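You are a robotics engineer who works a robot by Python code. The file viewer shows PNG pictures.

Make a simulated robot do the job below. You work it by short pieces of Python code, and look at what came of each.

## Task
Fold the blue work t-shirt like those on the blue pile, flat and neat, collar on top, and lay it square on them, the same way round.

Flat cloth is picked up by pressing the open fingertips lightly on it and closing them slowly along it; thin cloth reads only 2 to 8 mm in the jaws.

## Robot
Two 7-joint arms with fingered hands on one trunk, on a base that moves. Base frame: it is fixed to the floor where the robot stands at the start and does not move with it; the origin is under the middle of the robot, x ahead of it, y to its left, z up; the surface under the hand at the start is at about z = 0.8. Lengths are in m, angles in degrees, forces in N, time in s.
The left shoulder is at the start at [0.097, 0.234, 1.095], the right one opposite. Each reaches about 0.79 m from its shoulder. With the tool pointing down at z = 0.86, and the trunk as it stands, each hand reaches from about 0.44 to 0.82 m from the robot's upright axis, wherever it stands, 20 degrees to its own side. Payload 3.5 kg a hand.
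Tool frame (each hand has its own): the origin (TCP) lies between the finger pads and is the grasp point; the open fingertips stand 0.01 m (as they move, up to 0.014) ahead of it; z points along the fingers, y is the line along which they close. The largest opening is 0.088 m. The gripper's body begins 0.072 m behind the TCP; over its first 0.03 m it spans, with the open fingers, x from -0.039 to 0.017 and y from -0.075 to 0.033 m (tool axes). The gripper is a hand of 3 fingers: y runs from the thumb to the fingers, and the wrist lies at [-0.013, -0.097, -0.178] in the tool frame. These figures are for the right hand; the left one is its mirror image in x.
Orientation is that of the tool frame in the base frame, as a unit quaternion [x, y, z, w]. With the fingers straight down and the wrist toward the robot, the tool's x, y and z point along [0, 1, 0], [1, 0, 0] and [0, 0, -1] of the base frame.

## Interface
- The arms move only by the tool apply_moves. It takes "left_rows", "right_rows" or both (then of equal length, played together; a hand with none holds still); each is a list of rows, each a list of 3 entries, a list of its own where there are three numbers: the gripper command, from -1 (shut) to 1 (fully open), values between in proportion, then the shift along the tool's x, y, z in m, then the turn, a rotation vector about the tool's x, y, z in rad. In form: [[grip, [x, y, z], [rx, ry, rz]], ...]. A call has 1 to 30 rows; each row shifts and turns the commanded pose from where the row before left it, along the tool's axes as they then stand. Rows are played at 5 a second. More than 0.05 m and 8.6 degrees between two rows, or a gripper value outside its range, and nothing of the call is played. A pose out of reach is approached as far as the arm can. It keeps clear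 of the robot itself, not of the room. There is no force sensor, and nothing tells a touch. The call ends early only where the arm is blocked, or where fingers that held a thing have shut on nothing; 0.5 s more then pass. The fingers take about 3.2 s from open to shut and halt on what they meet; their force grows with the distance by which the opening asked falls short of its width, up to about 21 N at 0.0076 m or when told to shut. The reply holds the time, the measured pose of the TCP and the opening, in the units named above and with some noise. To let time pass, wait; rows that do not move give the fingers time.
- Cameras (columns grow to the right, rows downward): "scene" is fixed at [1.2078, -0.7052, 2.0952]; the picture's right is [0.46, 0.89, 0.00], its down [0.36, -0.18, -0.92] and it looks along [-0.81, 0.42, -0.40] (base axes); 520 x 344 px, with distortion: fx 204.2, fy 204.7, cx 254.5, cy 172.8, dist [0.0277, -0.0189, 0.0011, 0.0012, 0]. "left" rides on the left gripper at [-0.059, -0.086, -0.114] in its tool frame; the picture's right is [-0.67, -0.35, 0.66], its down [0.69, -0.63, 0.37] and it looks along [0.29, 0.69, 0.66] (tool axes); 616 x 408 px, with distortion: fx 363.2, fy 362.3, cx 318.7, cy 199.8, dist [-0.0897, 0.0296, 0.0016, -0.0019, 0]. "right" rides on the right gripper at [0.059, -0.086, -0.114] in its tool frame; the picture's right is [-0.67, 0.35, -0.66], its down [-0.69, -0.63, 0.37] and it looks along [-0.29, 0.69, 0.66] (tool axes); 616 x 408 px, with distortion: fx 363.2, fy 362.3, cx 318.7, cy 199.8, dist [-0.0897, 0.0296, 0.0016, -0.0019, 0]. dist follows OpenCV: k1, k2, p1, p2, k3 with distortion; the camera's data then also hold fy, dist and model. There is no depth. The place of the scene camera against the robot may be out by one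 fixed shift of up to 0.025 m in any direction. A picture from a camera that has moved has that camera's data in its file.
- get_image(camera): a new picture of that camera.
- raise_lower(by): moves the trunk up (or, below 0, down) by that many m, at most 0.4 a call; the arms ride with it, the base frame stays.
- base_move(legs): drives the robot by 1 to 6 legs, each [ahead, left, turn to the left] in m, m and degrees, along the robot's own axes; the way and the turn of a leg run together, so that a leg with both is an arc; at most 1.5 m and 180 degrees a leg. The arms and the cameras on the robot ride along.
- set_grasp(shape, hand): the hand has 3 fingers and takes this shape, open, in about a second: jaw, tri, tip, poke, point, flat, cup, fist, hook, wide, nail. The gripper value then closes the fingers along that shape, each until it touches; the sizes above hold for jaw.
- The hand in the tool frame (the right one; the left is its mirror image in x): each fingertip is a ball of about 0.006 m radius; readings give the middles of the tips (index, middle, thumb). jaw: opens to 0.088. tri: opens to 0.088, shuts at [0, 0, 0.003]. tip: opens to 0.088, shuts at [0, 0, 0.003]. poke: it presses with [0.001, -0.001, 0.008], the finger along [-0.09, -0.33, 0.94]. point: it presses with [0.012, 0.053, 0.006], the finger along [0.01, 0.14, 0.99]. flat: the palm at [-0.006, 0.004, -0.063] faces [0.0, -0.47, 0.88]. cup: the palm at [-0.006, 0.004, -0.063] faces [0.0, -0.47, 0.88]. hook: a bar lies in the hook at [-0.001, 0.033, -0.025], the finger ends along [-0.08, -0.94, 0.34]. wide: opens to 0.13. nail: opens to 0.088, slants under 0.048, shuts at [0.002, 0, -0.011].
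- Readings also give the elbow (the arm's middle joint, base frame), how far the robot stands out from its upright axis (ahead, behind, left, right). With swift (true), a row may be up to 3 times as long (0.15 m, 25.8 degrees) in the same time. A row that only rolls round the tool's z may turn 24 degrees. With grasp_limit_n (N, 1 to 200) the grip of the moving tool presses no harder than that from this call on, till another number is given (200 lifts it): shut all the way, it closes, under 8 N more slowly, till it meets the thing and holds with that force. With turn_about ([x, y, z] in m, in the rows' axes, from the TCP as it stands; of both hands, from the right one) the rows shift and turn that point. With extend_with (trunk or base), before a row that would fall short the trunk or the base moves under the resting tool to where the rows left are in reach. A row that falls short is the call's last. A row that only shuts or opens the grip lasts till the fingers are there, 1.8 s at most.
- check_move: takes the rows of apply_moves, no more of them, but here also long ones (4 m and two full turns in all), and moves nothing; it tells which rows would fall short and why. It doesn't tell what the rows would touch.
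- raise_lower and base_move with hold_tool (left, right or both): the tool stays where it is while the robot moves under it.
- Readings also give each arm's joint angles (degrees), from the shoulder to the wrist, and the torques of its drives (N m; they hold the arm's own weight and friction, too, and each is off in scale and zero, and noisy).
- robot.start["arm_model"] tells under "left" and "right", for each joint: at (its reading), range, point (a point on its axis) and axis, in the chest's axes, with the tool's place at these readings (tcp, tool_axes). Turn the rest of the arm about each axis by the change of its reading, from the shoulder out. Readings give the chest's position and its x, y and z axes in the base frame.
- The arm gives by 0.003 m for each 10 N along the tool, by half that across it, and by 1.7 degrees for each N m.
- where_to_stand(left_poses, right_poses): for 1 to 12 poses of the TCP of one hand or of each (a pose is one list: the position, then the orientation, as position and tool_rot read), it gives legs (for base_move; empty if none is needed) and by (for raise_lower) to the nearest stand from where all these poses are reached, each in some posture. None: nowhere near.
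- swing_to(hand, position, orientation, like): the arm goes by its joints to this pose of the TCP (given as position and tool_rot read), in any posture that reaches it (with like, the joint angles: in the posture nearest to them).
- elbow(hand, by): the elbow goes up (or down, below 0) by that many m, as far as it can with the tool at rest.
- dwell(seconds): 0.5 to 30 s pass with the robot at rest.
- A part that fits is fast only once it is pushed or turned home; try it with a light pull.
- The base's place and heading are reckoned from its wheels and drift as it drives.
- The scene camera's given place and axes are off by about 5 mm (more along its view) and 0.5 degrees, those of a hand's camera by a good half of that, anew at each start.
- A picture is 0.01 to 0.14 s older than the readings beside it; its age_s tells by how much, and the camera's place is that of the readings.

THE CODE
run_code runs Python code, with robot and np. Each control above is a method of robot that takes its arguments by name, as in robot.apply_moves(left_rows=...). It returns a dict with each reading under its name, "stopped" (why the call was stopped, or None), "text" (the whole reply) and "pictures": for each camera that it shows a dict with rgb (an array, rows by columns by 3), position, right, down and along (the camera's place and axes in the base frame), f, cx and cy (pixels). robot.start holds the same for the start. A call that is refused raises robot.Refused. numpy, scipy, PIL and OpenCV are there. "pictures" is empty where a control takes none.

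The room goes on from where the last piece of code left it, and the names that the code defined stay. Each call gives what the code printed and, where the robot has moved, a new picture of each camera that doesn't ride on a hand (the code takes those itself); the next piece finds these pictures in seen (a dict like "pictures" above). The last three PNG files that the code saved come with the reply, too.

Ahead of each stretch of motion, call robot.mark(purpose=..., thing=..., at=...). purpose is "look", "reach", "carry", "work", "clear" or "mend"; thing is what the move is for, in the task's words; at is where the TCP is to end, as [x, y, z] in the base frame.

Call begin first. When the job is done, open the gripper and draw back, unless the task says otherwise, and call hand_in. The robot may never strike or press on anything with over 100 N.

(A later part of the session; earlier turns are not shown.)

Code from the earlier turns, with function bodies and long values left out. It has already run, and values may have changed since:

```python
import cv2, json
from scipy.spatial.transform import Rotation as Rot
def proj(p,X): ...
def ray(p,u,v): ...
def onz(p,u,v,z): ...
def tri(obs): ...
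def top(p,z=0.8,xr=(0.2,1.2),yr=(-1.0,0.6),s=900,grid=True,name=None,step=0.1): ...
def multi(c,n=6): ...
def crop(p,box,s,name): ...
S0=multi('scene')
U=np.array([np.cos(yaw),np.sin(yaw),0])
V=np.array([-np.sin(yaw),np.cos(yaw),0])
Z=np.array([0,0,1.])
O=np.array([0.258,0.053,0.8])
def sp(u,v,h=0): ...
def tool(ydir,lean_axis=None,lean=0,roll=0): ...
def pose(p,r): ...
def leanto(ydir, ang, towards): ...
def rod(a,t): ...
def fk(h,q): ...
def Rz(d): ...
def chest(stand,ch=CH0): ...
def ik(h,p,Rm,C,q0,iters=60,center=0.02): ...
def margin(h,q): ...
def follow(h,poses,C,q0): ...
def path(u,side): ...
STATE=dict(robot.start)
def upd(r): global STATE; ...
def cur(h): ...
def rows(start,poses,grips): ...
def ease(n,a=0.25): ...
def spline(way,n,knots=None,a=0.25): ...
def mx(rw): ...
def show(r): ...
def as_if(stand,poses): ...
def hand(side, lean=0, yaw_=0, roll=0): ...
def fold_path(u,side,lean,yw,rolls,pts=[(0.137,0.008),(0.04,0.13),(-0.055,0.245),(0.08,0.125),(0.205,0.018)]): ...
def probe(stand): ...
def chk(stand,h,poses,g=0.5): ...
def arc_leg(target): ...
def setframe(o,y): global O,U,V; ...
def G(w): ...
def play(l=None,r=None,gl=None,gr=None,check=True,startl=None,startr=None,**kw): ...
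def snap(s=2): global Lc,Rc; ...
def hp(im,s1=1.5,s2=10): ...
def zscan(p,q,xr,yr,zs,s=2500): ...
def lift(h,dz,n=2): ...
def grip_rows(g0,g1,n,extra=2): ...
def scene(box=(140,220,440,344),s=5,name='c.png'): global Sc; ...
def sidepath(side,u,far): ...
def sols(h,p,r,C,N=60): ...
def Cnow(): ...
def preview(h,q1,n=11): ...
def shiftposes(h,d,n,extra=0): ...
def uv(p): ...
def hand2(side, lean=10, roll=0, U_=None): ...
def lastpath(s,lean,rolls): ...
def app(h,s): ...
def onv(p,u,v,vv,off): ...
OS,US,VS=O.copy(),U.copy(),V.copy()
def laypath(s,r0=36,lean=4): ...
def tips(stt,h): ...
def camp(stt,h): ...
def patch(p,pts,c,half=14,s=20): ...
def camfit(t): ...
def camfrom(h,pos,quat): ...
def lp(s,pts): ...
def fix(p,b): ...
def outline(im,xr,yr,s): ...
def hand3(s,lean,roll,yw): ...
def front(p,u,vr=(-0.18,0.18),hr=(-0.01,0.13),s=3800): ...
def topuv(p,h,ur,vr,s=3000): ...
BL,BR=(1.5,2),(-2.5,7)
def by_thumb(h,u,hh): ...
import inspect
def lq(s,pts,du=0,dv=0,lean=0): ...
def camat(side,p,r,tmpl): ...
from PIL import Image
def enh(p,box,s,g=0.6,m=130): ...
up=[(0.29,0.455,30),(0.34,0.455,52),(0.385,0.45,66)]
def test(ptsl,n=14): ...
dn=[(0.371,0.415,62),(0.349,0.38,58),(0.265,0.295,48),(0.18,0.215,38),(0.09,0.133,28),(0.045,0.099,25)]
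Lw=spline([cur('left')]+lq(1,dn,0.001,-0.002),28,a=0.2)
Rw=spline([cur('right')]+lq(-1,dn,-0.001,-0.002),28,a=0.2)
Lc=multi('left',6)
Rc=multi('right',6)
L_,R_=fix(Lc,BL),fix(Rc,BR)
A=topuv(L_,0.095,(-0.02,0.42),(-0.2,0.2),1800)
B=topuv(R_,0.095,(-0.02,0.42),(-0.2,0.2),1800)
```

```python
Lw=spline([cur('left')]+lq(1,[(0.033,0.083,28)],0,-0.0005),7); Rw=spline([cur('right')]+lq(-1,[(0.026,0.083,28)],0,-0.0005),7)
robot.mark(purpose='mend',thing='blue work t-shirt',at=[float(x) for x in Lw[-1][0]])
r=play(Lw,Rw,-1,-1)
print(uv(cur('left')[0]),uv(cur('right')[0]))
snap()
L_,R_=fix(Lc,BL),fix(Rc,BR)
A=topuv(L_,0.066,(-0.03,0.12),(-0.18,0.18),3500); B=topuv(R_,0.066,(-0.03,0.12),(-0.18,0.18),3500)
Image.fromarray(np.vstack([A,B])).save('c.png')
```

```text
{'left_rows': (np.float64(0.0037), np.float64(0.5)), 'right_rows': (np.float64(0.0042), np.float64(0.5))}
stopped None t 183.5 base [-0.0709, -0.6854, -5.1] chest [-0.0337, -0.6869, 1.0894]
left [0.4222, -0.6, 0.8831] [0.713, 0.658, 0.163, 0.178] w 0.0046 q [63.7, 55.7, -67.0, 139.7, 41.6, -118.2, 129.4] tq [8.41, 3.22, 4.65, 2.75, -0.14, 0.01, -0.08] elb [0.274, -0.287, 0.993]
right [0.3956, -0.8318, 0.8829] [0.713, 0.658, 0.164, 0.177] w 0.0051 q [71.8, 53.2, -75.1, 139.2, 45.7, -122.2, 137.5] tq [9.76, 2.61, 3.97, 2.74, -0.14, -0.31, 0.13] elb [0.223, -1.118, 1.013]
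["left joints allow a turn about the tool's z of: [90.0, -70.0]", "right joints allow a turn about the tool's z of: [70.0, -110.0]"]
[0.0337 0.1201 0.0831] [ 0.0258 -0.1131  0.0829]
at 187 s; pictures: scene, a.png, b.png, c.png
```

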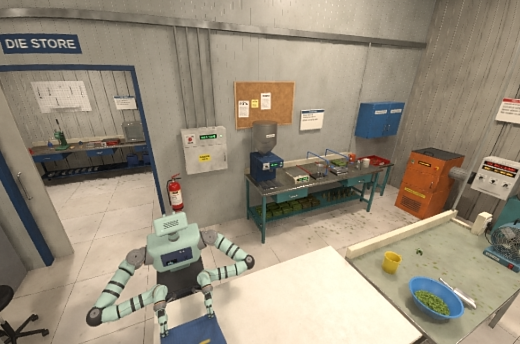

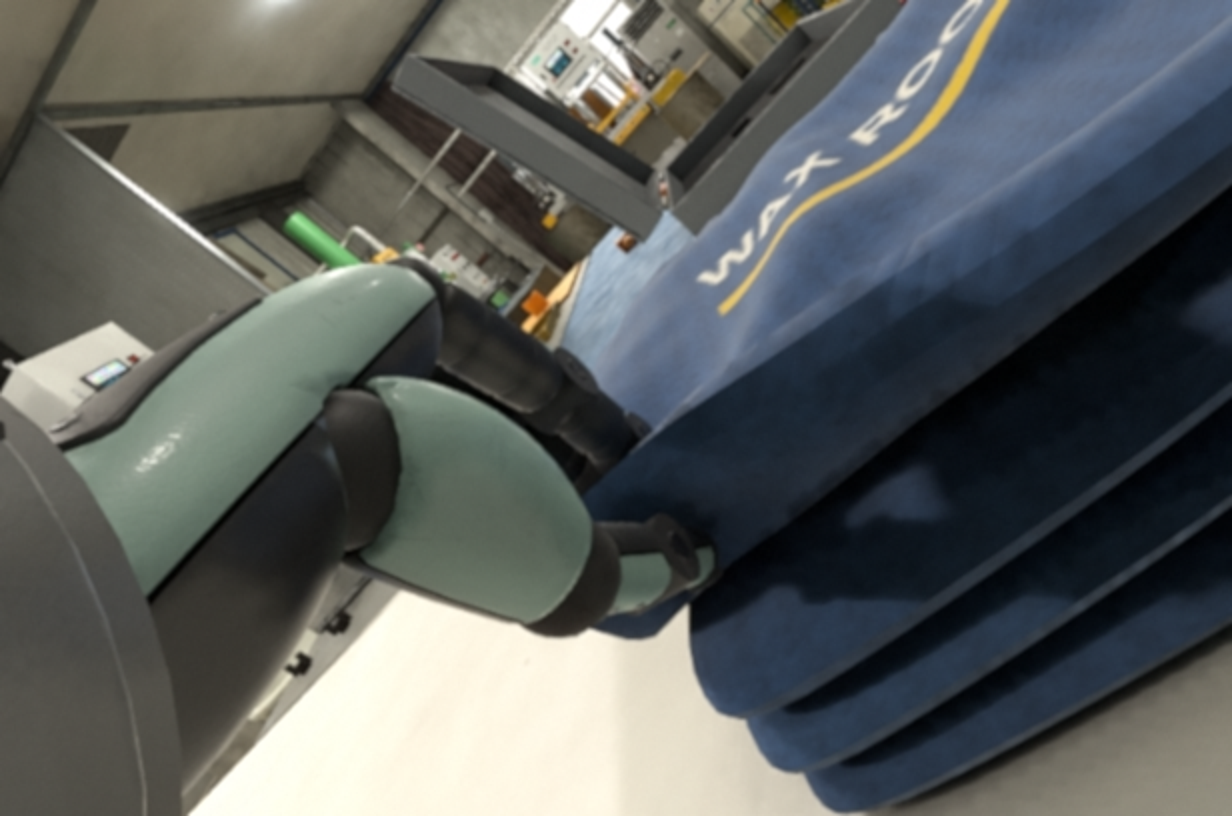

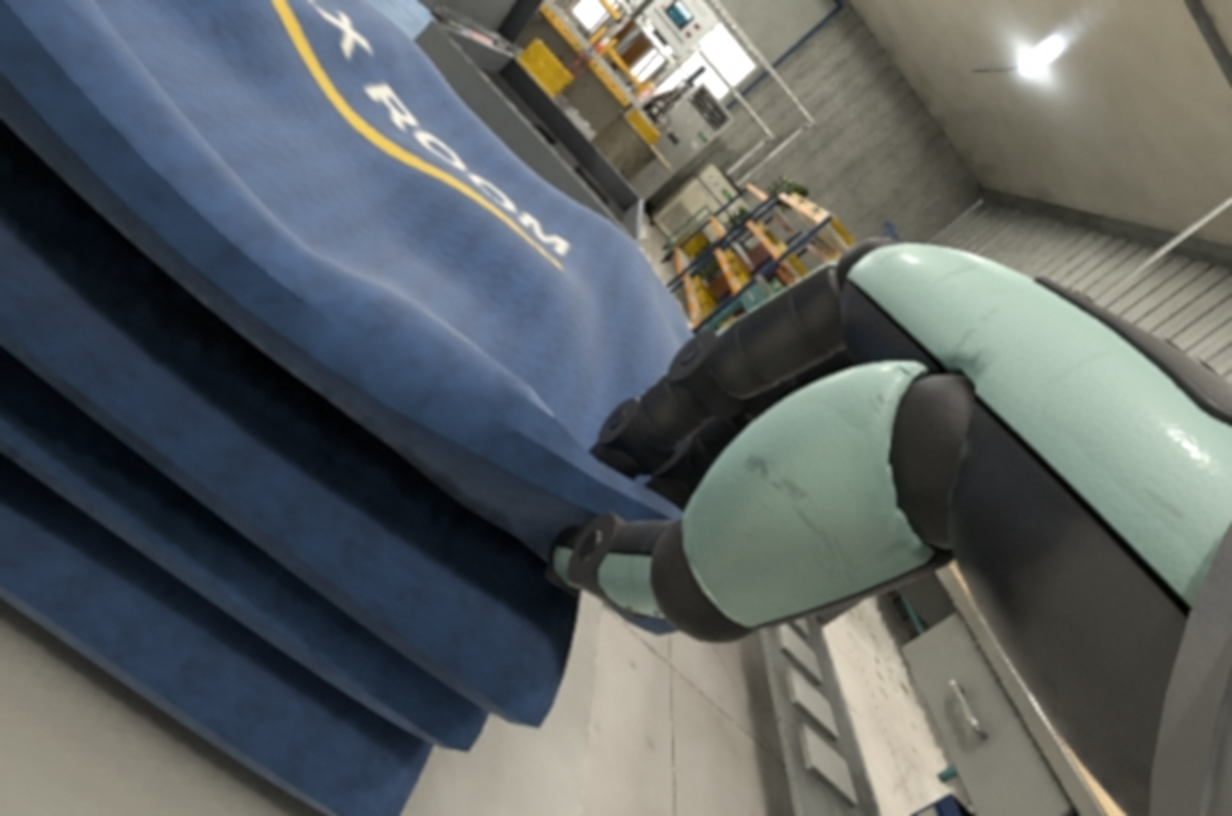

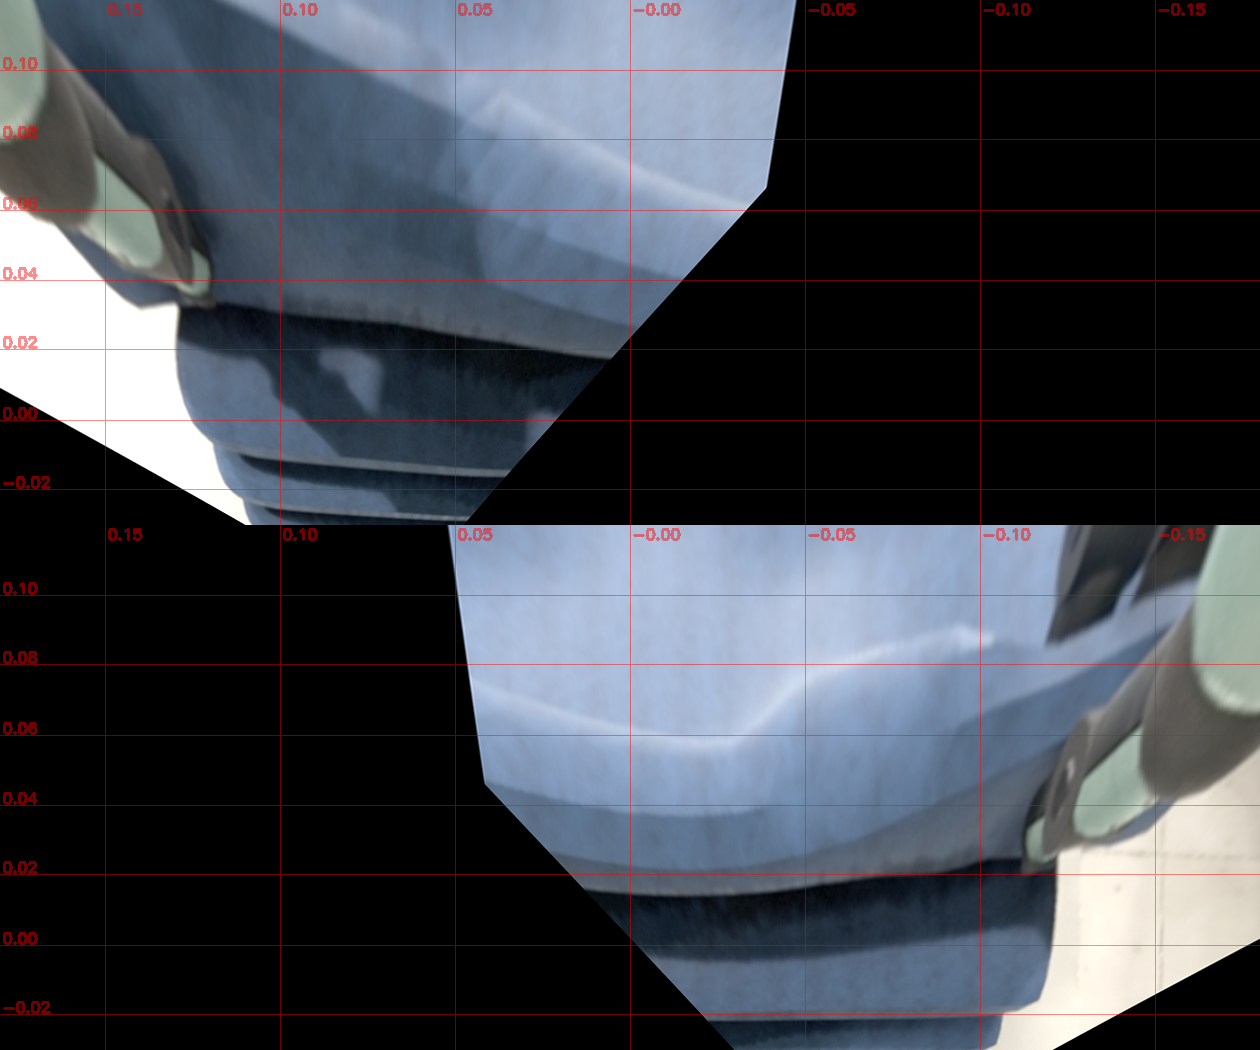

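```python
def relpath(s,h):
    p,r_=cur(h); u_,v_,h_=uv(p)
    a=[(p+(-0.016*U+0.002*Z)*min(1,max(0,(i-1)/7)),r_) for i in range(1,10)]
    way=[a[-1],(sp(u_-0.026,v_,h_+0.025),hand2(s,0,24)),(sp(0.0,s*0.15,0.19),hand2(s,4,10)),(sp(0.0,s*0.2,0.29),hand2(s,8,0))]
    return a+spline(way,13)
Lw=relpath(1,'left'); Rw=relpath(-1,'right')
gs=list(np.linspace(G(0.005),G(0.052),10)[1:])+[G(0.052)]*3+list(np.linspace(G(0.052),1,8)[1:])+[1]*3
print(len(Lw),len(gs))
robot.mark(purpose='clear',thing='blue work t-shirt',at=[float(x) for x in Lw[-1][0]])
r=play(Lw,Rw,gs,gs)
snap(); scene((130,270,250,344),10)
```

```text
22 22
{'left_rows': (np.float64(0.0218), np.float64(3.5)), 'right_rows': (np.float64(0.0224), np.float64(3.4))}
left hand would fall short: row 14, 15, 16, 17, 18, 19, 20, 21, 22 (row 14: the arm would meet the robot's body; short by 0.005 m and 1.0 degrees; another posture of the arm reaches the last pose; with extend_with the robot looks for a place from which the rows are in reach)
left fingertips at the last pose, as now bent (base frame): [[0.402, -0.523, 1.087], [0.403, -0.51, 1.086], [0.387, -0.519, 1.087]]
right fingertips at the last pose, as now bent (base frame): [[0.371, -0.911, 1.087], [0.37, -0.926, 1.086], [0.354, -0.915, 1.087]]
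Traceback (most recent call last):
  File "code88", line 10, in <module>
    r=play(Lw,Rw,gs,gs)
  File "code19", line 15, in play
    print(t); raise RuntimeError('short')
              ^^^^^^^^^^^^^^^^^^^^^^^^^^^
RuntimeError: short
at 187 s; pictures: scene
```

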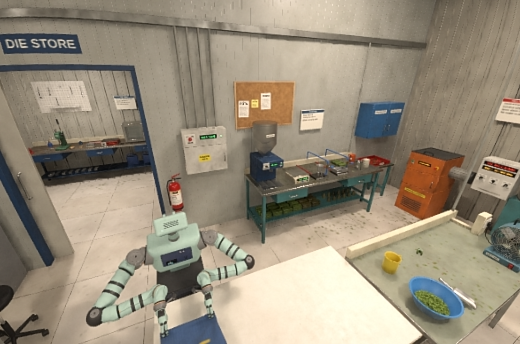

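```python
def relpath(s,h):
    p,r_=cur(h); u_,v_,h_=uv(p)
    a=[(p+(-0.016*U+0.002*Z)*min(1,max(0,(i-1)/7)),r_) for i in range(1,10)]
    way=[a[-1],(sp(u_-0.019,v_,h_+0.028),hand2(s,0,24)),(sp(0.035,s*0.15,0.19),hand2(s,2,10)),(sp(0.06,s*0.19,0.29),hand2(s,4,-5))]
    return a+spline(way,13)
Lw=relpath(1,'left'); Rw=relpath(-1,'right')
robot.mark(purpose='clear',thing='blue work t-shirt',at=[float(x) for x in Lw[-1][0]])
r=play(Lw,Rw,gs,gs)
snap(); scene((130,270,250,344),10)
```

```text
{'left_rows': (np.float64(0.0219), np.float64(3.4)), 'right_rows': (np.float64(0.0229), np.float64(3.3))}
stopped None t 193.8 base [-0.0709, -0.6854, -5.1] chest [-0.0337, -0.6869, 1.0897]
left [0.4533, -0.5327, 1.0901] [0.732, 0.679, -0.056, -0.009] w 0.0821 q [91.6, 71.4, -40.8, 112.8, 122.3, -120.4, 103.4] tq [9.97, 2.85, 5.85, -2.08, -0.14, 0.14, -0.05] elb [0.271, -0.263, 1.15]
right [0.4231, -0.9113, 1.0901] [0.734, 0.677, -0.003, -0.056] w 0.0832 q [96.8, 71.6, -47.8, 112.0, 120.6, -114.3, 100.6] tq [11.99, 3.31, 4.23, -1.11, 0.0, 0.03, 0.07] elb [0.192, -1.153, 1.166]
["left joints allow a turn about the tool's z of: [90.0, -80.0]", "right joints allow a turn about the tool's z of: [80.0, -90.0]"]
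at 194 s; pictures: scene, a.png, b.png, c.png
```

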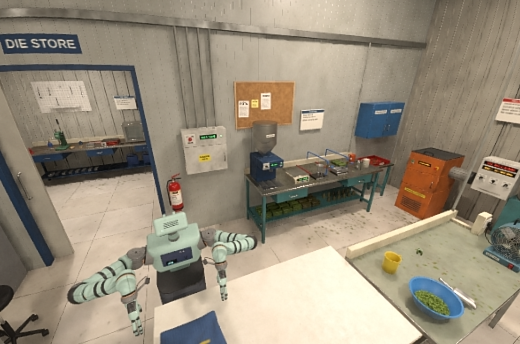

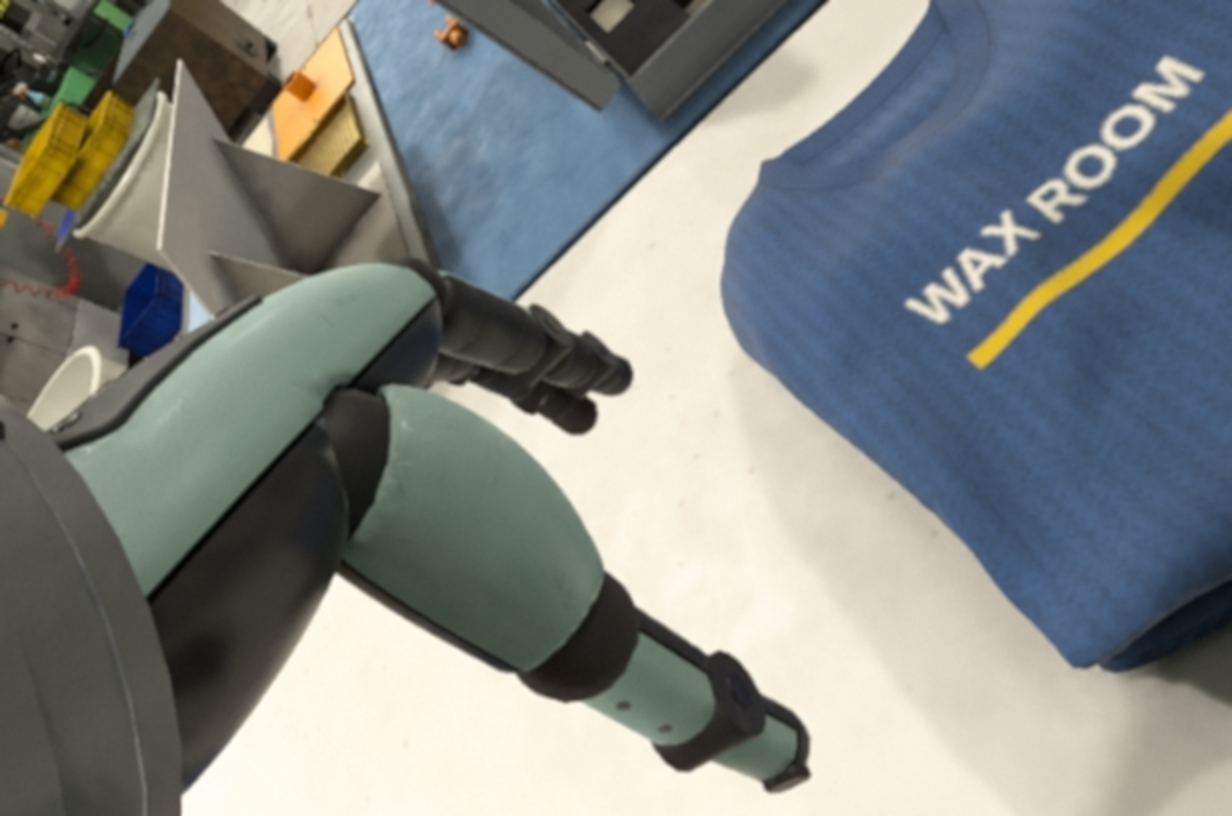

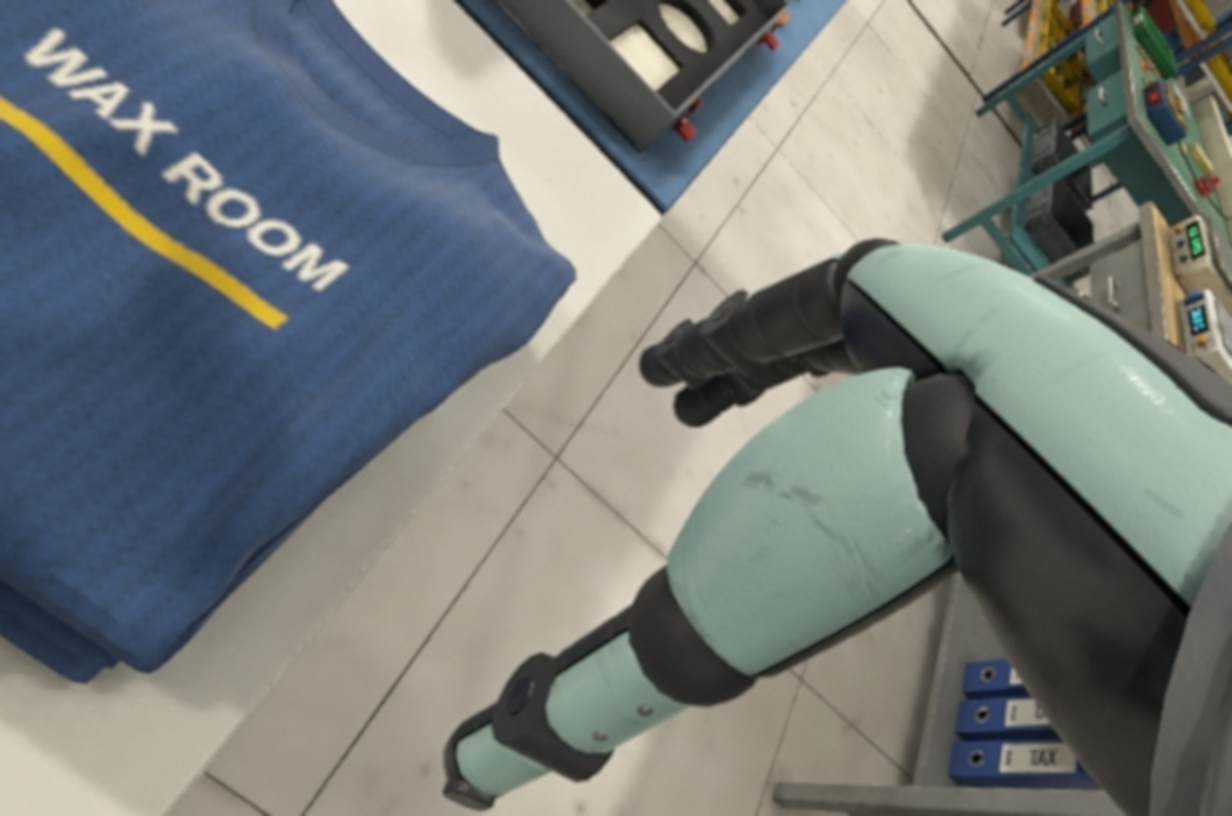

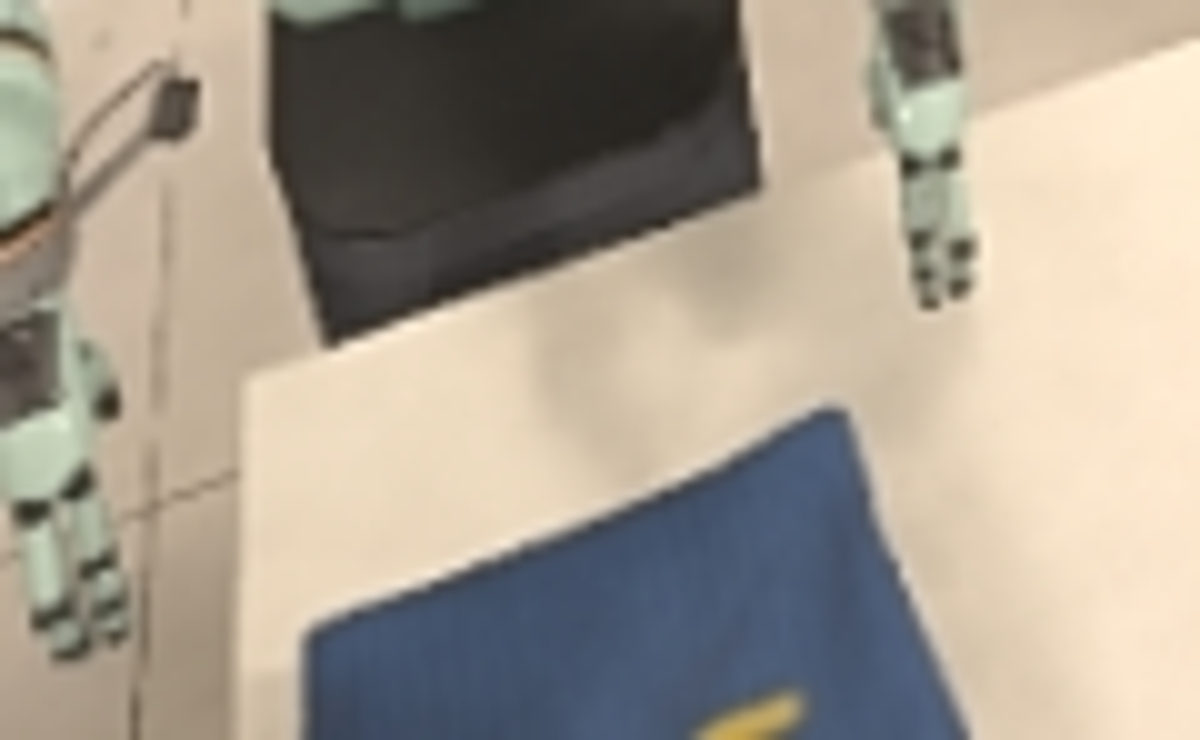

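```python
Lc=multi('left',8);Rc=multi('right',8)
L_,R_=fix(Lc,BL),fix(Rc,BR)
print(uv(Lc['position']),uv(Rc['position']))
ur=(-0.05,0.43);vr_=(-0.22,0.22);s=1800
def ol(im):
    pts=[(0.010,0.141),(0.345,0.141),(0.345,-0.138),(0.002,-0.138)]
    cv2.polylines(im,[np.array([[(vr_[1]-v)*s,(ur[1]-u)*s] for u,v in pts]).astype(np.int32)],True,(0,255,0),1); return im
A=ol(topuv(L_,0.075,ur,vr_,s)); B=ol(topuv(R_,0.075,ur,vr_,s))
Image.fromarray(np.hstack([A,B])).save('a.png')
for n,a,b in[('collar tip L',(764,161),None),('W',(908,303),(25,55)),('M',(1203,75),(348,266)),('R',(1040,200),(178,168))]:
    if b is not None:
        X,e=tri([(L_,a[0]/2-0.25,a[1]/2-0.25),(R_,b[0]/2-0.25,b[1]/2-0.25)]); print(n,uv(X),e)
# plane sweep heights
hs=np.arange(0.05,0.125,0.002); ss=700
def orth(p,h):
    uu=ur[1]-(np.arange(int((ur[1]-ur[0])*ss))+.5)/ss; vv=vr_[1]-(np.arange(int((vr_[1]-vr_[0])*ss))+.5)/ss
    q=proj(p,O+h*Z+uu[:,None,None]*U+vv[None,:,None]*V).astype(np.float32)
    g=cv2.remap(p['rgb'].astype(np.float32).mean(2),q[...,0],q[...,1],cv2.INTER_LINEAR); return g
sc=[]
for h in hs:
    a=orth(L_,h);b=orth(R_,h)
    a=cv2.GaussianBlur(a,(0,0),0.8)-cv2.GaussianBlur(a,(0,0),4); b=cv2.GaussianBlur(b,(0,0),0.8)-cv2.GaussianBlur(b,(0,0),4)
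    f=lambda x:cv2.GaussianBlur(x,(0,0),8)
    sc.append(f(a*b)/np.sqrt(f(a*a)*f(b*b)+1e-6))
sc=np.array(sc); H=hs[sc.argmax(0)]; Cf=sc.max(0)
for u in np.arange(0.34,0.0,-0.03):
    print(f'{u:.2f}',' '.join((f'{H[int((ur[1]-u)*ss),int((vr_[1]-v)*ss)]*1000:4.0f}' if Cf[int((ur[1]-u)*ss),int((vr_[1]-v)*ss)]>0.45 else '   .') for v in np.arange(0.12,-0.13,-0.02)))
```

```text
[-0.0152  0.1384  0.4144] [-0.0163 -0.1411  0.4162]
W [0.1834 0.0943 0.0759] [array([7.7, 7. ]), array([ 7.8, -8.2])]
M [ 0.1899 -0.0781  0.0789] [array([-5.5, -5.8]), array([-5.4,  5. ])]
R [0.1864 0.0132 0.0727] [array([3.8, 3.4]), array([ 3.6, -3.7])]
0.34    .    .    .    .   66   76    .    .    .    .    .    .    .
0.31    .    .    .    .   62   84   60   56   56    .    .    .    .
0.28    .    .    .    .   62   78   90   58   58    .    .    .    .
0.25    .    .    .   64   64   78   58   60   62   64    .    .    .
0.22    .    .   60    .    .  106    .    .    .   56    .    .    .
0.19    .   76   74    .   78  118    .    .    .    .   76    .    .
0.16   98   50   50    .    .    .    .   50   50    .    .    .    .
0.13    .    .    .    .  114  116    .    .    .    .    .    .    .
0.10    .    .    .    .    .    .    .    .    .    .    .    .    .
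0.07    .    .    .    .    .    .    .    .    .    .    .    .    .
0.04    .    .    .    .    .    .    .    .    .    .    .    .    .
0.01    .    .    .    .    .    .    .    .    .    .    .    .    .
at 194 s; pictures: a.png
```

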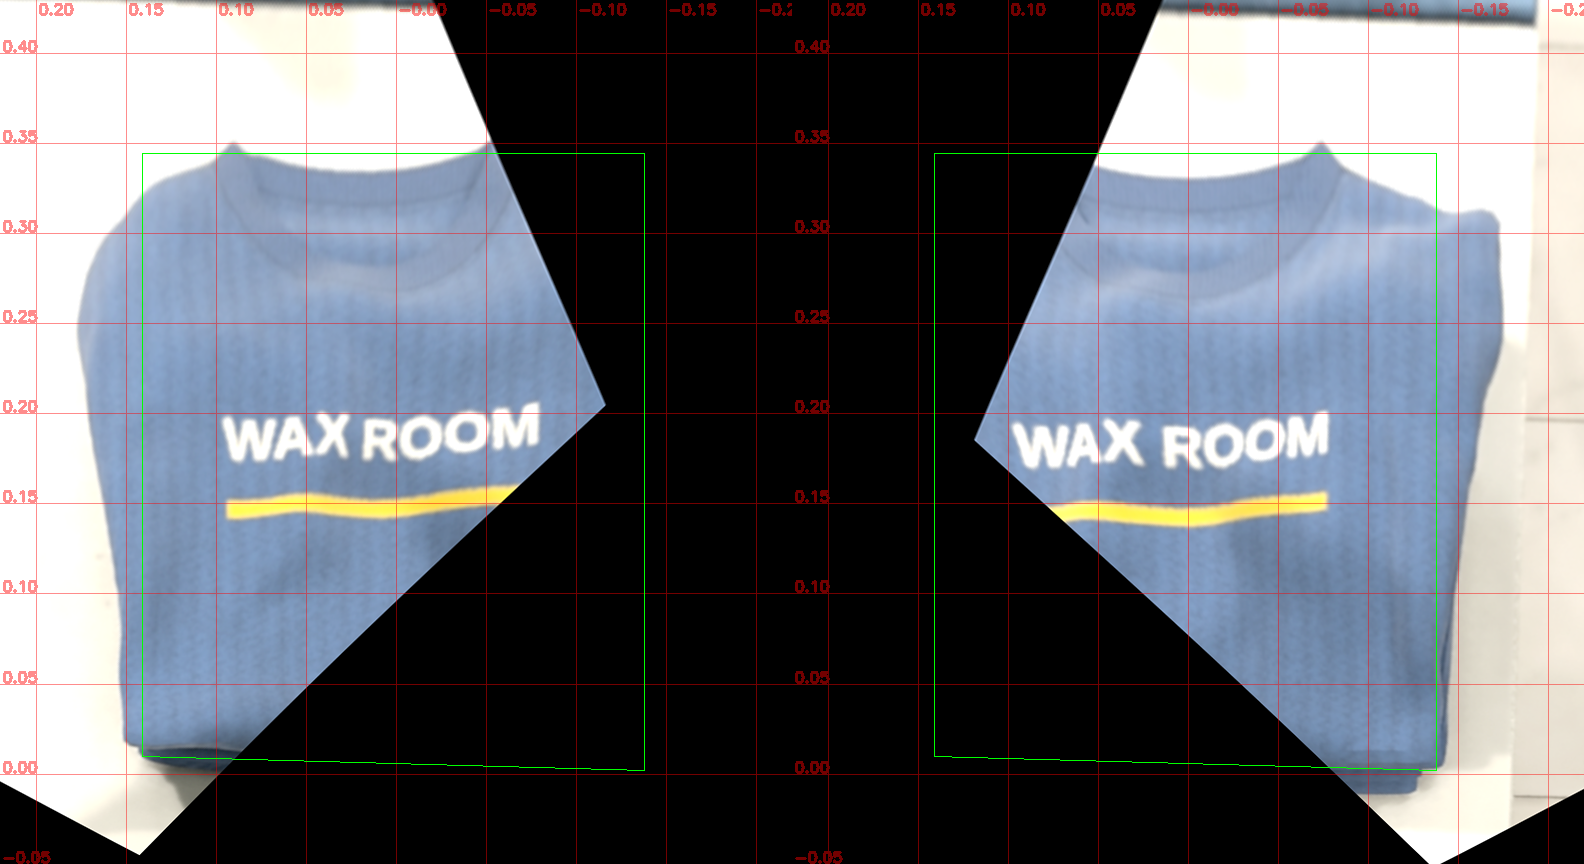

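```python
P0=robot.start['pictures']
print(P0.keys())
crop(P0['scene'],(140,220,440,344),5,'a.png')
names=[k for k,v in globals().items() if not k.startswith('_') and not inspect.ismodule(v)]
print(names)
import os; print(os.listdir('.'))
```

```text
dict_keys(['scene', 'right', 'left'])
['robot', 'seen', 'P', 'c', 'r', 'p', 'im', 's', 'Rot', 'proj', 'ray', 'onz', 'tri', 'top', 'L', 'R_', 'S', 'multi', 'crop', 'R0', 'L0', 'S0', 'a', 'b', 'yaw', 'U', 'V', 'Z', 'O', 'sp', 'tool', 'pose', 'leanto', 'far', 'near', 'sf', 'sn', 'lean', 'd', 'x', 'least_squares', 'AM', 'rod', 'ARM', 'fk', 'st', 'A', 'CH0', 'Rz', 'chest', 'ik', 'margin', 'Q0', 'follow', 't', 'vc', 'path', 'stand', 'C', 'h', 'u', 'opts', 'l', 'o', 'Slerp', 'PchipInterpolator', 'STATE', 'upd', 'cur', 'rows', 'ease', 'spline', 'mx', 'show', 'as_if', 'hand', 'fold_path', 'yw', 'ro', 'fl', 'fr', 'probe', 'uv', 'chk', 'la', 'ra', 'va', 'ha', 've', 'arc_leg', 'leg', 'R1', 'L1', 'a2', 'm', 'setframe', 'G', 'play', 'VC', 'pl', 'pr', 'n', 'g', 'L2', 'R2', 'z', 'res', 'snap', 'Lc', 'Rc', 'hp', 'zscan', 'zs', 'nm', 'q', 'xr', 'yr', 'P_', 'Rr', 'T', 'lift', 'grip_rows', 'rw', 'scene', 'Sc', 'prof', 'rl', 'rr', 'L3', 'R3', 'S3', 'sidepath', 'rng', 'sols', 'ps', 'el', 'R4', 'L4', 'Cnow', 'preview', 'hr', 'hl', 'qr', 'e', 'ql', 'L5', 'R5', 'p0', 'r0', 'zs_', 'shiftposes', 'S6', 'X', 'L7', 'R7', 'S7', 'hand2', 'UF', 'lastpath', 'rolls', 'q0', 'L8', 'R8', 'S8', 'VG', 'app', 'up', 'S9', 'onv', 'off', 'px', 'vv', 'OS', 'US', 'VS', 'laypath', 'S10', 'tips', 'camp', 'patch', 'ims', 'stt', 'pairs', 'X3', 'camfit', 'f', 'SC', 'pile_true', 'camfrom', 'pos', 'pp', 'DV', 'lp', 'B', 'L11', 'R11', 'L12', 'R12', 'edges', 'S12', 'out', 'r1', 'sl', 'L13', 'R13', 'fix', 'outline', 'pts', 'hand3', 'back', 'roll', 'L14', 'R14', 'L15', 'RO', 'L16',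 'R16', 'front', 'topuv', 'BL', 'BR', 'UE', 'VP', 'SG', 'by_thumb', 'g0', 'gs', 'vl', 'vr', 'lq', 'Lw', 'Rw', 'u_', 'h_', 'camat', 'r_', 'enh', 'test', 'dn', 'W', 'i', 'pts_', 'L_', 'relpath', 'ur', 'vr_', 'ol', 'hs', 'ss', 'orth', 'sc', 'H', 'Cf', 'P0']
['now.json', '.link', 'left0.png', 't_scene.png', '.new', 'a.png', '.mark', 'c.png', '.shown', 'right0.png', 't_right.png', 'scene0.png', 'printed.txt', 't_left.png', 'pics', 'b.png']
at 194 s; pictures: a.png
```

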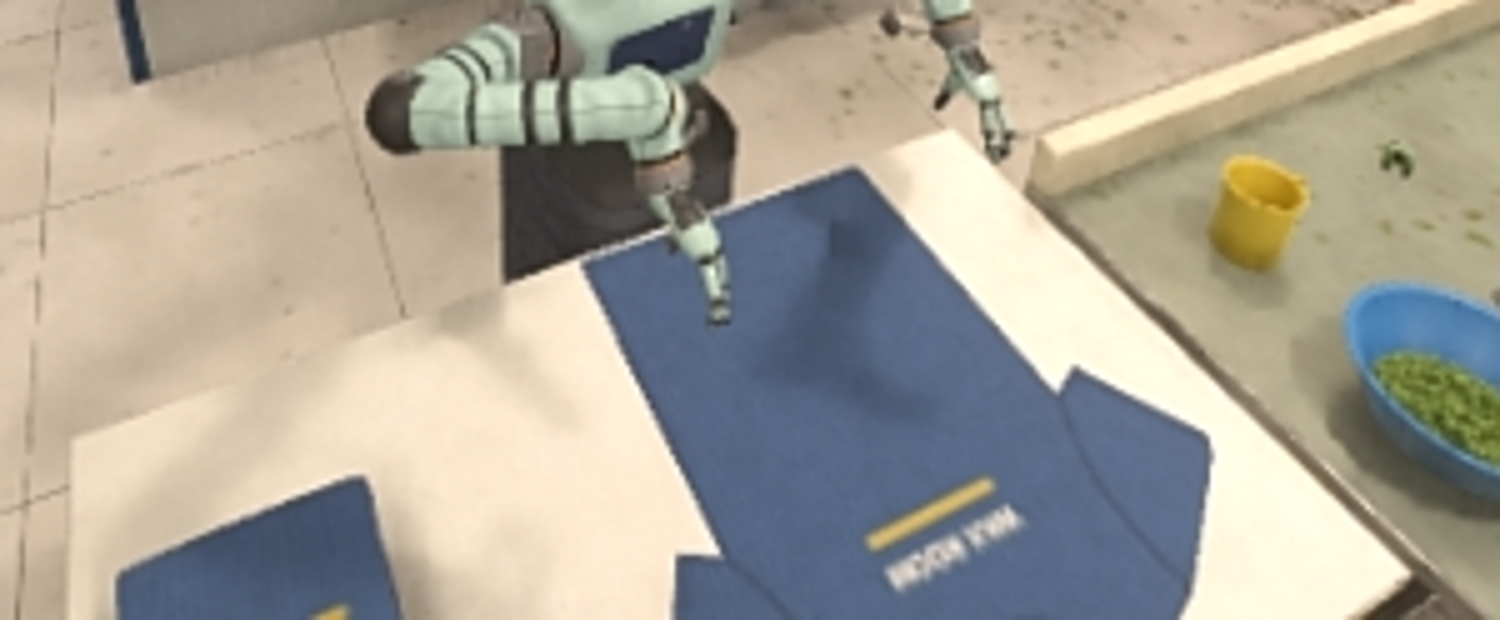

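```python
A=top(S0,0.8,(0.1,1.1),(-1.05,0.6),700); B=top(multi('scene',5),0.8,(0.1,1.1),(-1.05,0.6),700)
Image.fromarray(np.vstack([A,B])).save('a.png')
print(OS,US,VS)
for nm_ in ['L0','R0','L1','R1','L2','R2','L3','R3','L4','R4','L5','R5','L7','R7','L8','R8','L11','R11','L12','R12','L13','R13','L14','R14','L15','L16','R16']:
    p=globals()[nm_]
    try: print(nm_,np.round(p['position'],2),end='; ')
    except Exception as e: print(nm_,'x',end='; ')
ims=[cv2.resize(globals()[k]['rgb'],(462,306)) for k in ['L1','R1','L4','R4','L7','R7','L8','R8','L11','R11','L13','R13']]
Image.fromarray(np.vstack([np.hstack(ims[i:i+4]) for i in (0,4,8)])).save('b.png')
```

```text
[0.265 0.068 0.8  ] [ 0.99556196 -0.09410831  0.        ] [0.09410831 0.99556196 0.        ]
L0 [0.42 0.18 1.21]; R0 [ 0.45 -0.15  1.2 ]; L1 [0.46 0.15 1.21]; R1 [ 0.22 -0.08  1.2 ]; L2 [0.8  0.22 0.92]; R2 [0.38 0.25 0.97]; L3 [0.59 0.18 1.18]; R3 [0.31 0.05 1.18]; L4 [0.16 0.31 1.18]; R4 [0.33 0.05 1.18]; L5 [ 0.37 -0.08  1.04]; R5 [ 0.74 -0.17  1.01]; L7 [0.35 0.07 1.15]; R7 [ 0.55 -0.09  1.15]; L8 [0.46 0.04 1.15]; R8 [ 0.45 -0.22  1.15]; L11 [ 0.37 -0.65  1.02]; R11 [ 0.35 -0.78  1.02]; L12 [ 0.33 -0.64  0.99]; R12 [ 0.32 -0.77  0.99]; L13 [ 0.3  -0.57  1.19]; R13 [ 0.28 -0.85  1.19]; L14 [ 0.18 -0.56  1.19]; R14 [ 0.16 -0.84  1.2 ]; L15 [ 0.23 -0.62  1.06]; L16 [ 0.21 -0.65  0.91]; R16 [ 0.2  -0.75  0.91];
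at 194 s; pictures: a.png, b.png
```

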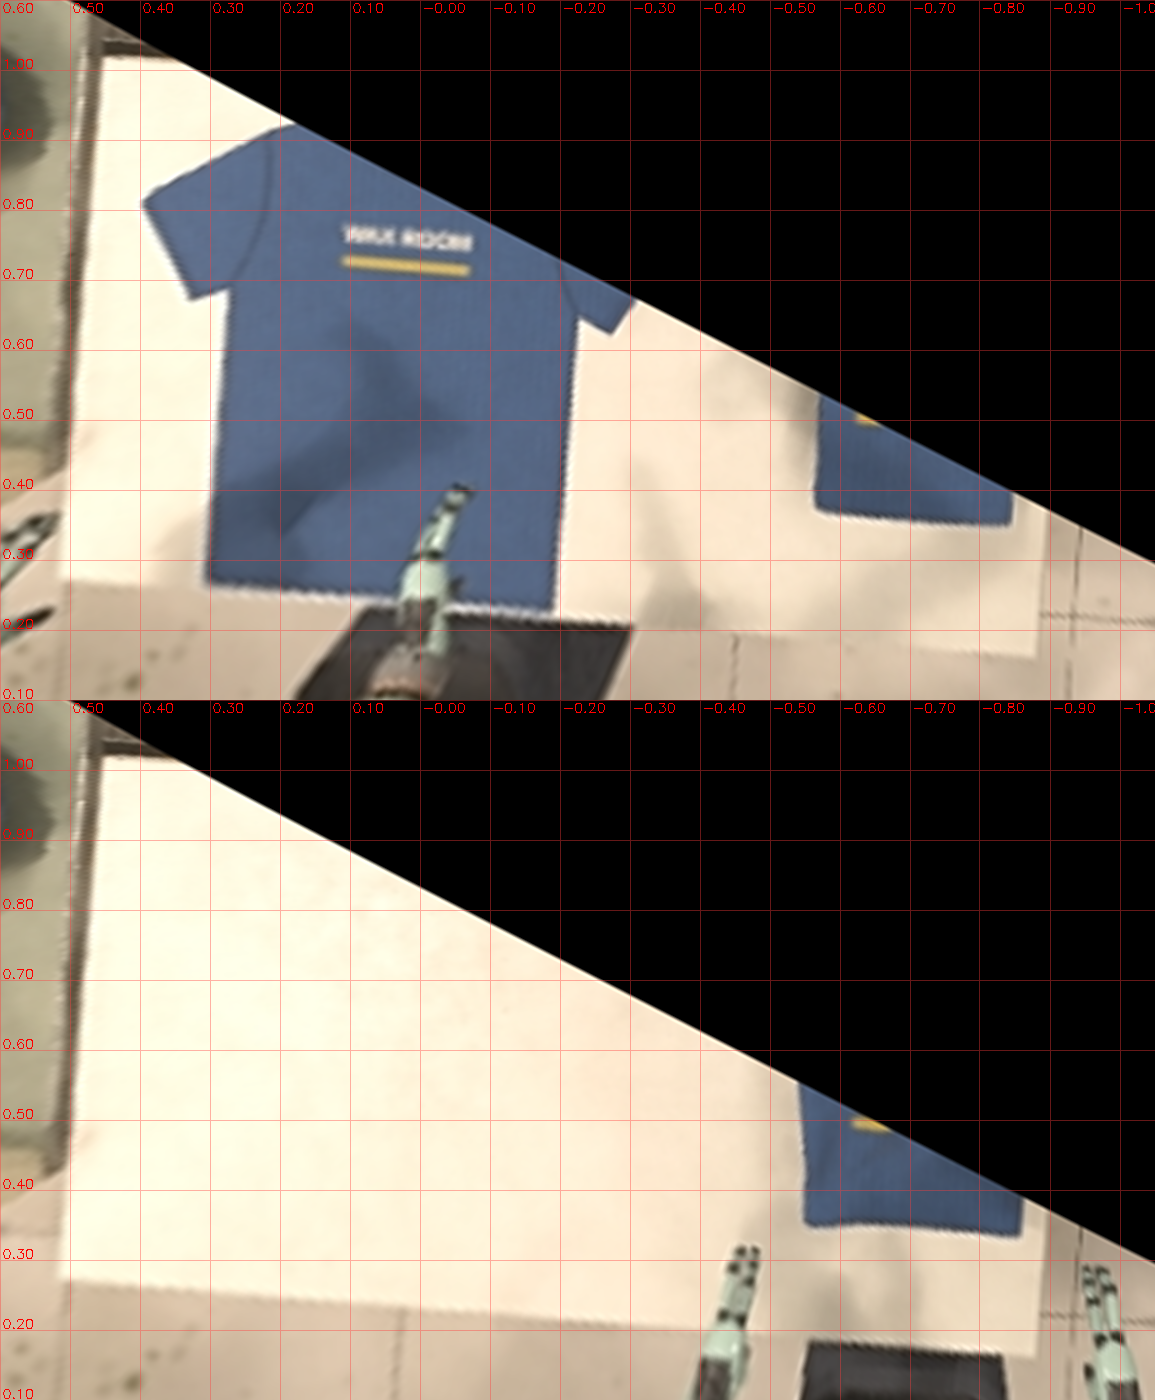

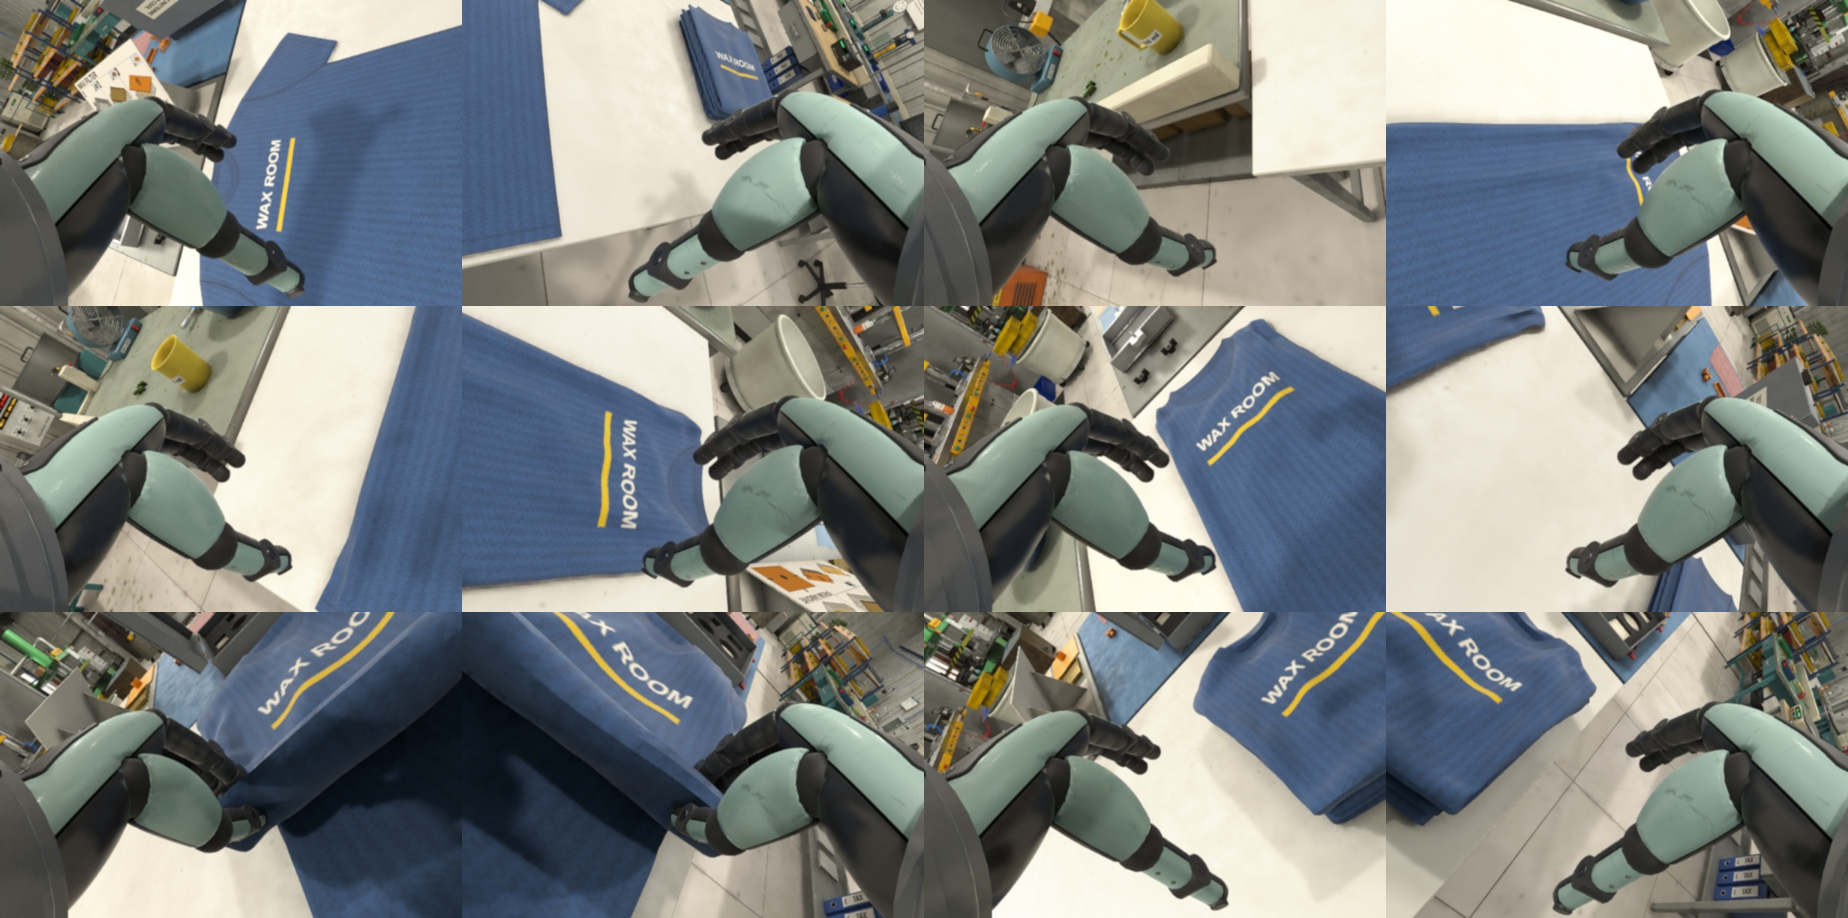

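```python
def hand4(s,psi,rho,flip=0):
    # faces inward, turned psi toward ahead; thumb outboard and lower (rho); flip = extra turn about V (fingers ahead/up)
    f=np.cos(np.radians(psi))*(-s*V)+np.sin(np.radians(psi))*U
    return Rot.from_rotvec(-np.radians(flip)*V)*hand2(s,0,rho,U_=f)
C=Cnow()
for psi in (25,35,45,55):
  for rho in (35,45,54):
    o=[]
    for s,h in((1,'left'),(-1,'right')):
        W=spline([cur(h),(sp(0.26,s*0.21,0.10),hand4(s,psi,rho)),(sp(0.295,s*0.152,0.072),hand4(s,psi,rho))],12)
        t=robot.check_move(**{h+'_rows':rows(cur(h),W,0.3)})['text'].split('\n')[0]
        q,e,pts_=follow(h,W,C,np.array(STATE[h+'_joint angles']))[-1]
        o.append((t[:20] if 'every' in t else t[:110],q.round(0).tolist(),uv(pts_[3]).round(2).tolist(),uv(pts_[5]).round(2).tolist()))
    print(psi,rho,o[0],'\n      ',o[1])
```

```text
25 35 ('left hand would fall short: row 11, 12 (row 11: the arm is stretched; short by 0.019 m and 0.0 degrees; the la', [80.0, 16.0, 59.0, 24.0, 63.0, -96.0, -61.0], [-0.07, 0.26, 0.2], [0.21, 0.32, 0.16]) 
       ('right hand would fall short: row 11, 12 (row 11: the arm is stretched; short by 0.03 m and 0.0 degrees; the la', [82.0, 14.0, 64.0, 22.0, 56.0, -94.0, -63.0], [-0.07, -0.26, 0.21], [0.21, -0.32, 0.16])
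25 45 ('left hand would fall short: row 11, 12 (row 11: the arm is stretched; short by 0.036 m and 0.0 degrees; the la', [80.0, 15.0, 75.0, 22.0, 59.0, -98.0, -68.0], [-0.07, 0.26, 0.19], [0.2, 0.33, 0.13]) 
       ('right hand would fall short: row 11, 12 (row 11: the arm is stretched; short by 0.038 m and 0.0 degrees; the l', [81.0, 14.0, 75.0, 22.0, 58.0, -97.0, -68.0], [-0.07, -0.26, 0.2], [0.2, -0.33, 0.13])
25 54 ('left hand would fall short: row 10, 11, 12 (row 10: the arm is stretched; short by 0.006 m and 1.0 degrees; th', [79.0, 15.0, 84.0, 22.0, 62.0, -102.0, -72.0], [-0.07, 0.26, 0.18], [0.19, 0.34, 0.1]) 
       ('right hand would fall short: row 10, 11, 12 (row 10: the arm is stretched; short by 0.008 m and 1.0 degrees; t', [80.0, 20.0, 81.0, 7.0, 60.0, -91.0, -80.0], [-0.08, -0.3, 0.2], [0.19, -0.34, 0.1])
35 35 ('every row is in reac', [69.0, 26.0, -3.0, 36.0, 109.0, -69.0, -55.0], [-0.09, 0.3, 0.17], [0.2, 0.31, 0.16]) 
       ('every row is in reac', [72.0, 25.0, -6.0, 33.0, 111.0, -67.0, -57.0], [-0.09, -0.3, 0.18], [0.2, -0.31, 0.16])
35 45 ('every row is in reac', [67.0, 23.0, 7.0, 33.0, 114.0, -71.0, -65.0], [-0.09, 0.29, 0.16], [0.19, 0.32, 0.13]) 
       ('every row is in reac', [70.0, 22.0, 5.0, 30.0, 116.0, -69.0, -68.0], [-0.09, -0.29, 0.16], [0.19, -0.32, 0.13])
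35 54 ('every row is in reac', [69.0, 20.0, 18.0, 25.0, 119.0, -75.0, -76.0], [-0.09, 0.28, 0.16], [0.19, 0.32, 0.1]) 
       ('every row is in reac', [73.0, 17.0, 31.0, 19.0, 107.0, -78.0, -79.0], [-0.08, -0.28, 0.17], [0.19, -0.32, 0.1])
45 35 ('every row is in reac', [62.0, 30.0, -14.0, 53.0, 102.0, -50.0, -41.0], [-0.11, 0.32, 0.14], [0.18, 0.29, 0.16]) 
       ('every row is in reac', [64.0, 30.0, -19.0, 51.0, 105.0, -48.0, -43.0], [-0.11, -0.33, 0.15], [0.18, -0.29, 0.16])
45 45 ('every row is in reac', [58.0, 26.0, -6.0, 53.0, 109.0, -49.0, -57.0], [-0.12, 0.31, 0.12], [0.17, 0.3, 0.13]) 
       ('every row is in reac', [60.0, 25.0, -9.0, 51.0, 112.0, -47.0, -58.0], [-0.12, -0.32, 0.12], [0.17, -0.3, 0.13])
45 54 ('every row is in reac', [56.0, 20.0, 6.0, 49.0, 116.0, -53.0, -70.0], [-0.13, 0.29, 0.1], [0.16, 0.3, 0.1]) 
       ('every row is in reac', [58.0, 19.0, 4.0, 47.0, 117.0, -52.0, -72.0], [-0.13, -0.3, 0.11], [0.16, -0.3, 0.1])
55 35 ('every row is in reac', [61.0, 39.0, -32.0, 65.0, 87.0, -30.0, -19.0], [-0.12, 0.36, 0.15], [0.15, 0.27, 0.16]) 
       ('every row is in reac', [65.0, 39.0, -39.0, 63.0, 90.0, -26.0, -19.0], [-0.12, -0.37, 0.16], [0.15, -0.27, 0.16])
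55 45 ('every row is in reac', [56.0, 36.0, -28.0, 65.0, 103.0, -21.0, -44.0], [-0.13, 0.36, 0.13], [0.14, 0.27, 0.13]) 
       ('every row is in reac', [78.0, 49.0, -79.0, 64.0, 64.0, 15.0, 15.0], [-0.1, -0.39, 0.23], [0.14, -0.27, 0.13])
55 54 ('every row is in reac', [68.0, 48.0, -65.0, 63.0, 51.0, 22.0, 14.0], [-0.11, 0.38, 0.19], [0.14, 0.28, 0.1]) 
       ('every row is in reac', [66.0, 44.0, -60.0, 61.0, 41.0, 19.0, 21.0], [-0.12, -0.38, 0.17], [0.14, -0.28, 0.1])
at 194 s; pictures: scene
```

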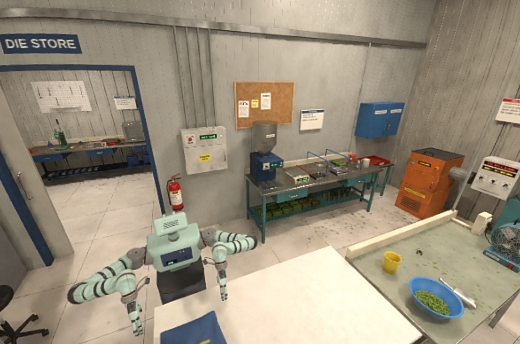

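```python
PSI,RHO=43,38
def w1(s,h): return spline([cur(h),(sp(0.17,s*0.215,0.18),hand4(s,62,22)),(sp(0.245,s*0.21,0.088),hand4(s,PSI,RHO))],14)
Lw=w1(1,'left');Rw=w1(-1,'right')
gs=list(np.linspace(1,G(0.06),14))
robot.mark(purpose='mend',thing='blue work t-shirt',at=[float(x) for x in Lw[-1][0]])
r=play(Lw,Rw,gs,gs)
Lp,Rp=Lc,Rc
snap(); print(uv(Lc['position']),uv(Rc['position']))
```

```text
{'left_rows': (np.float64(0.0266), np.float64(5.5)), 'right_rows': (np.float64(0.0265), np.float64(5.5))}
stopped None t 197.0 base [-0.0709, -0.6854, -5.1] chest [-0.0329, -0.6871, 1.0894]
left [0.6408, -0.527, 0.8878] [0.893, 0.312, 0.108, 0.306] w 0.0621 q [49.4, 37.0, -5.5, 71.1, 105.8, -58.0, -36.9] tq [11.66, 6.14, 3.79, 5.9, 0.24, 0.49, -0.02] elb [0.253, -0.33, 0.912]
right [0.6066, -0.9473, 0.8889] [0.382, 0.866, 0.295, 0.133] w 0.0612 q [52.4, 42.0, -16.9, 70.4, 112.2, -49.7, -39.6] tq [13.24, 6.66, 3.62, 4.0, 0.5, 0.33, 0.15] elb [0.19, -1.104, 0.933]
["left joints allow a turn about the tool's z of: [50.0, -180.0]", "right joints allow a turn about the tool's z of: [20.0, -50.0]"]
[0.1091 0.2704 0.1244] [ 0.1077 -0.2727  0.1275]
at 197 s; pictures: scene, a.png, b.png
```

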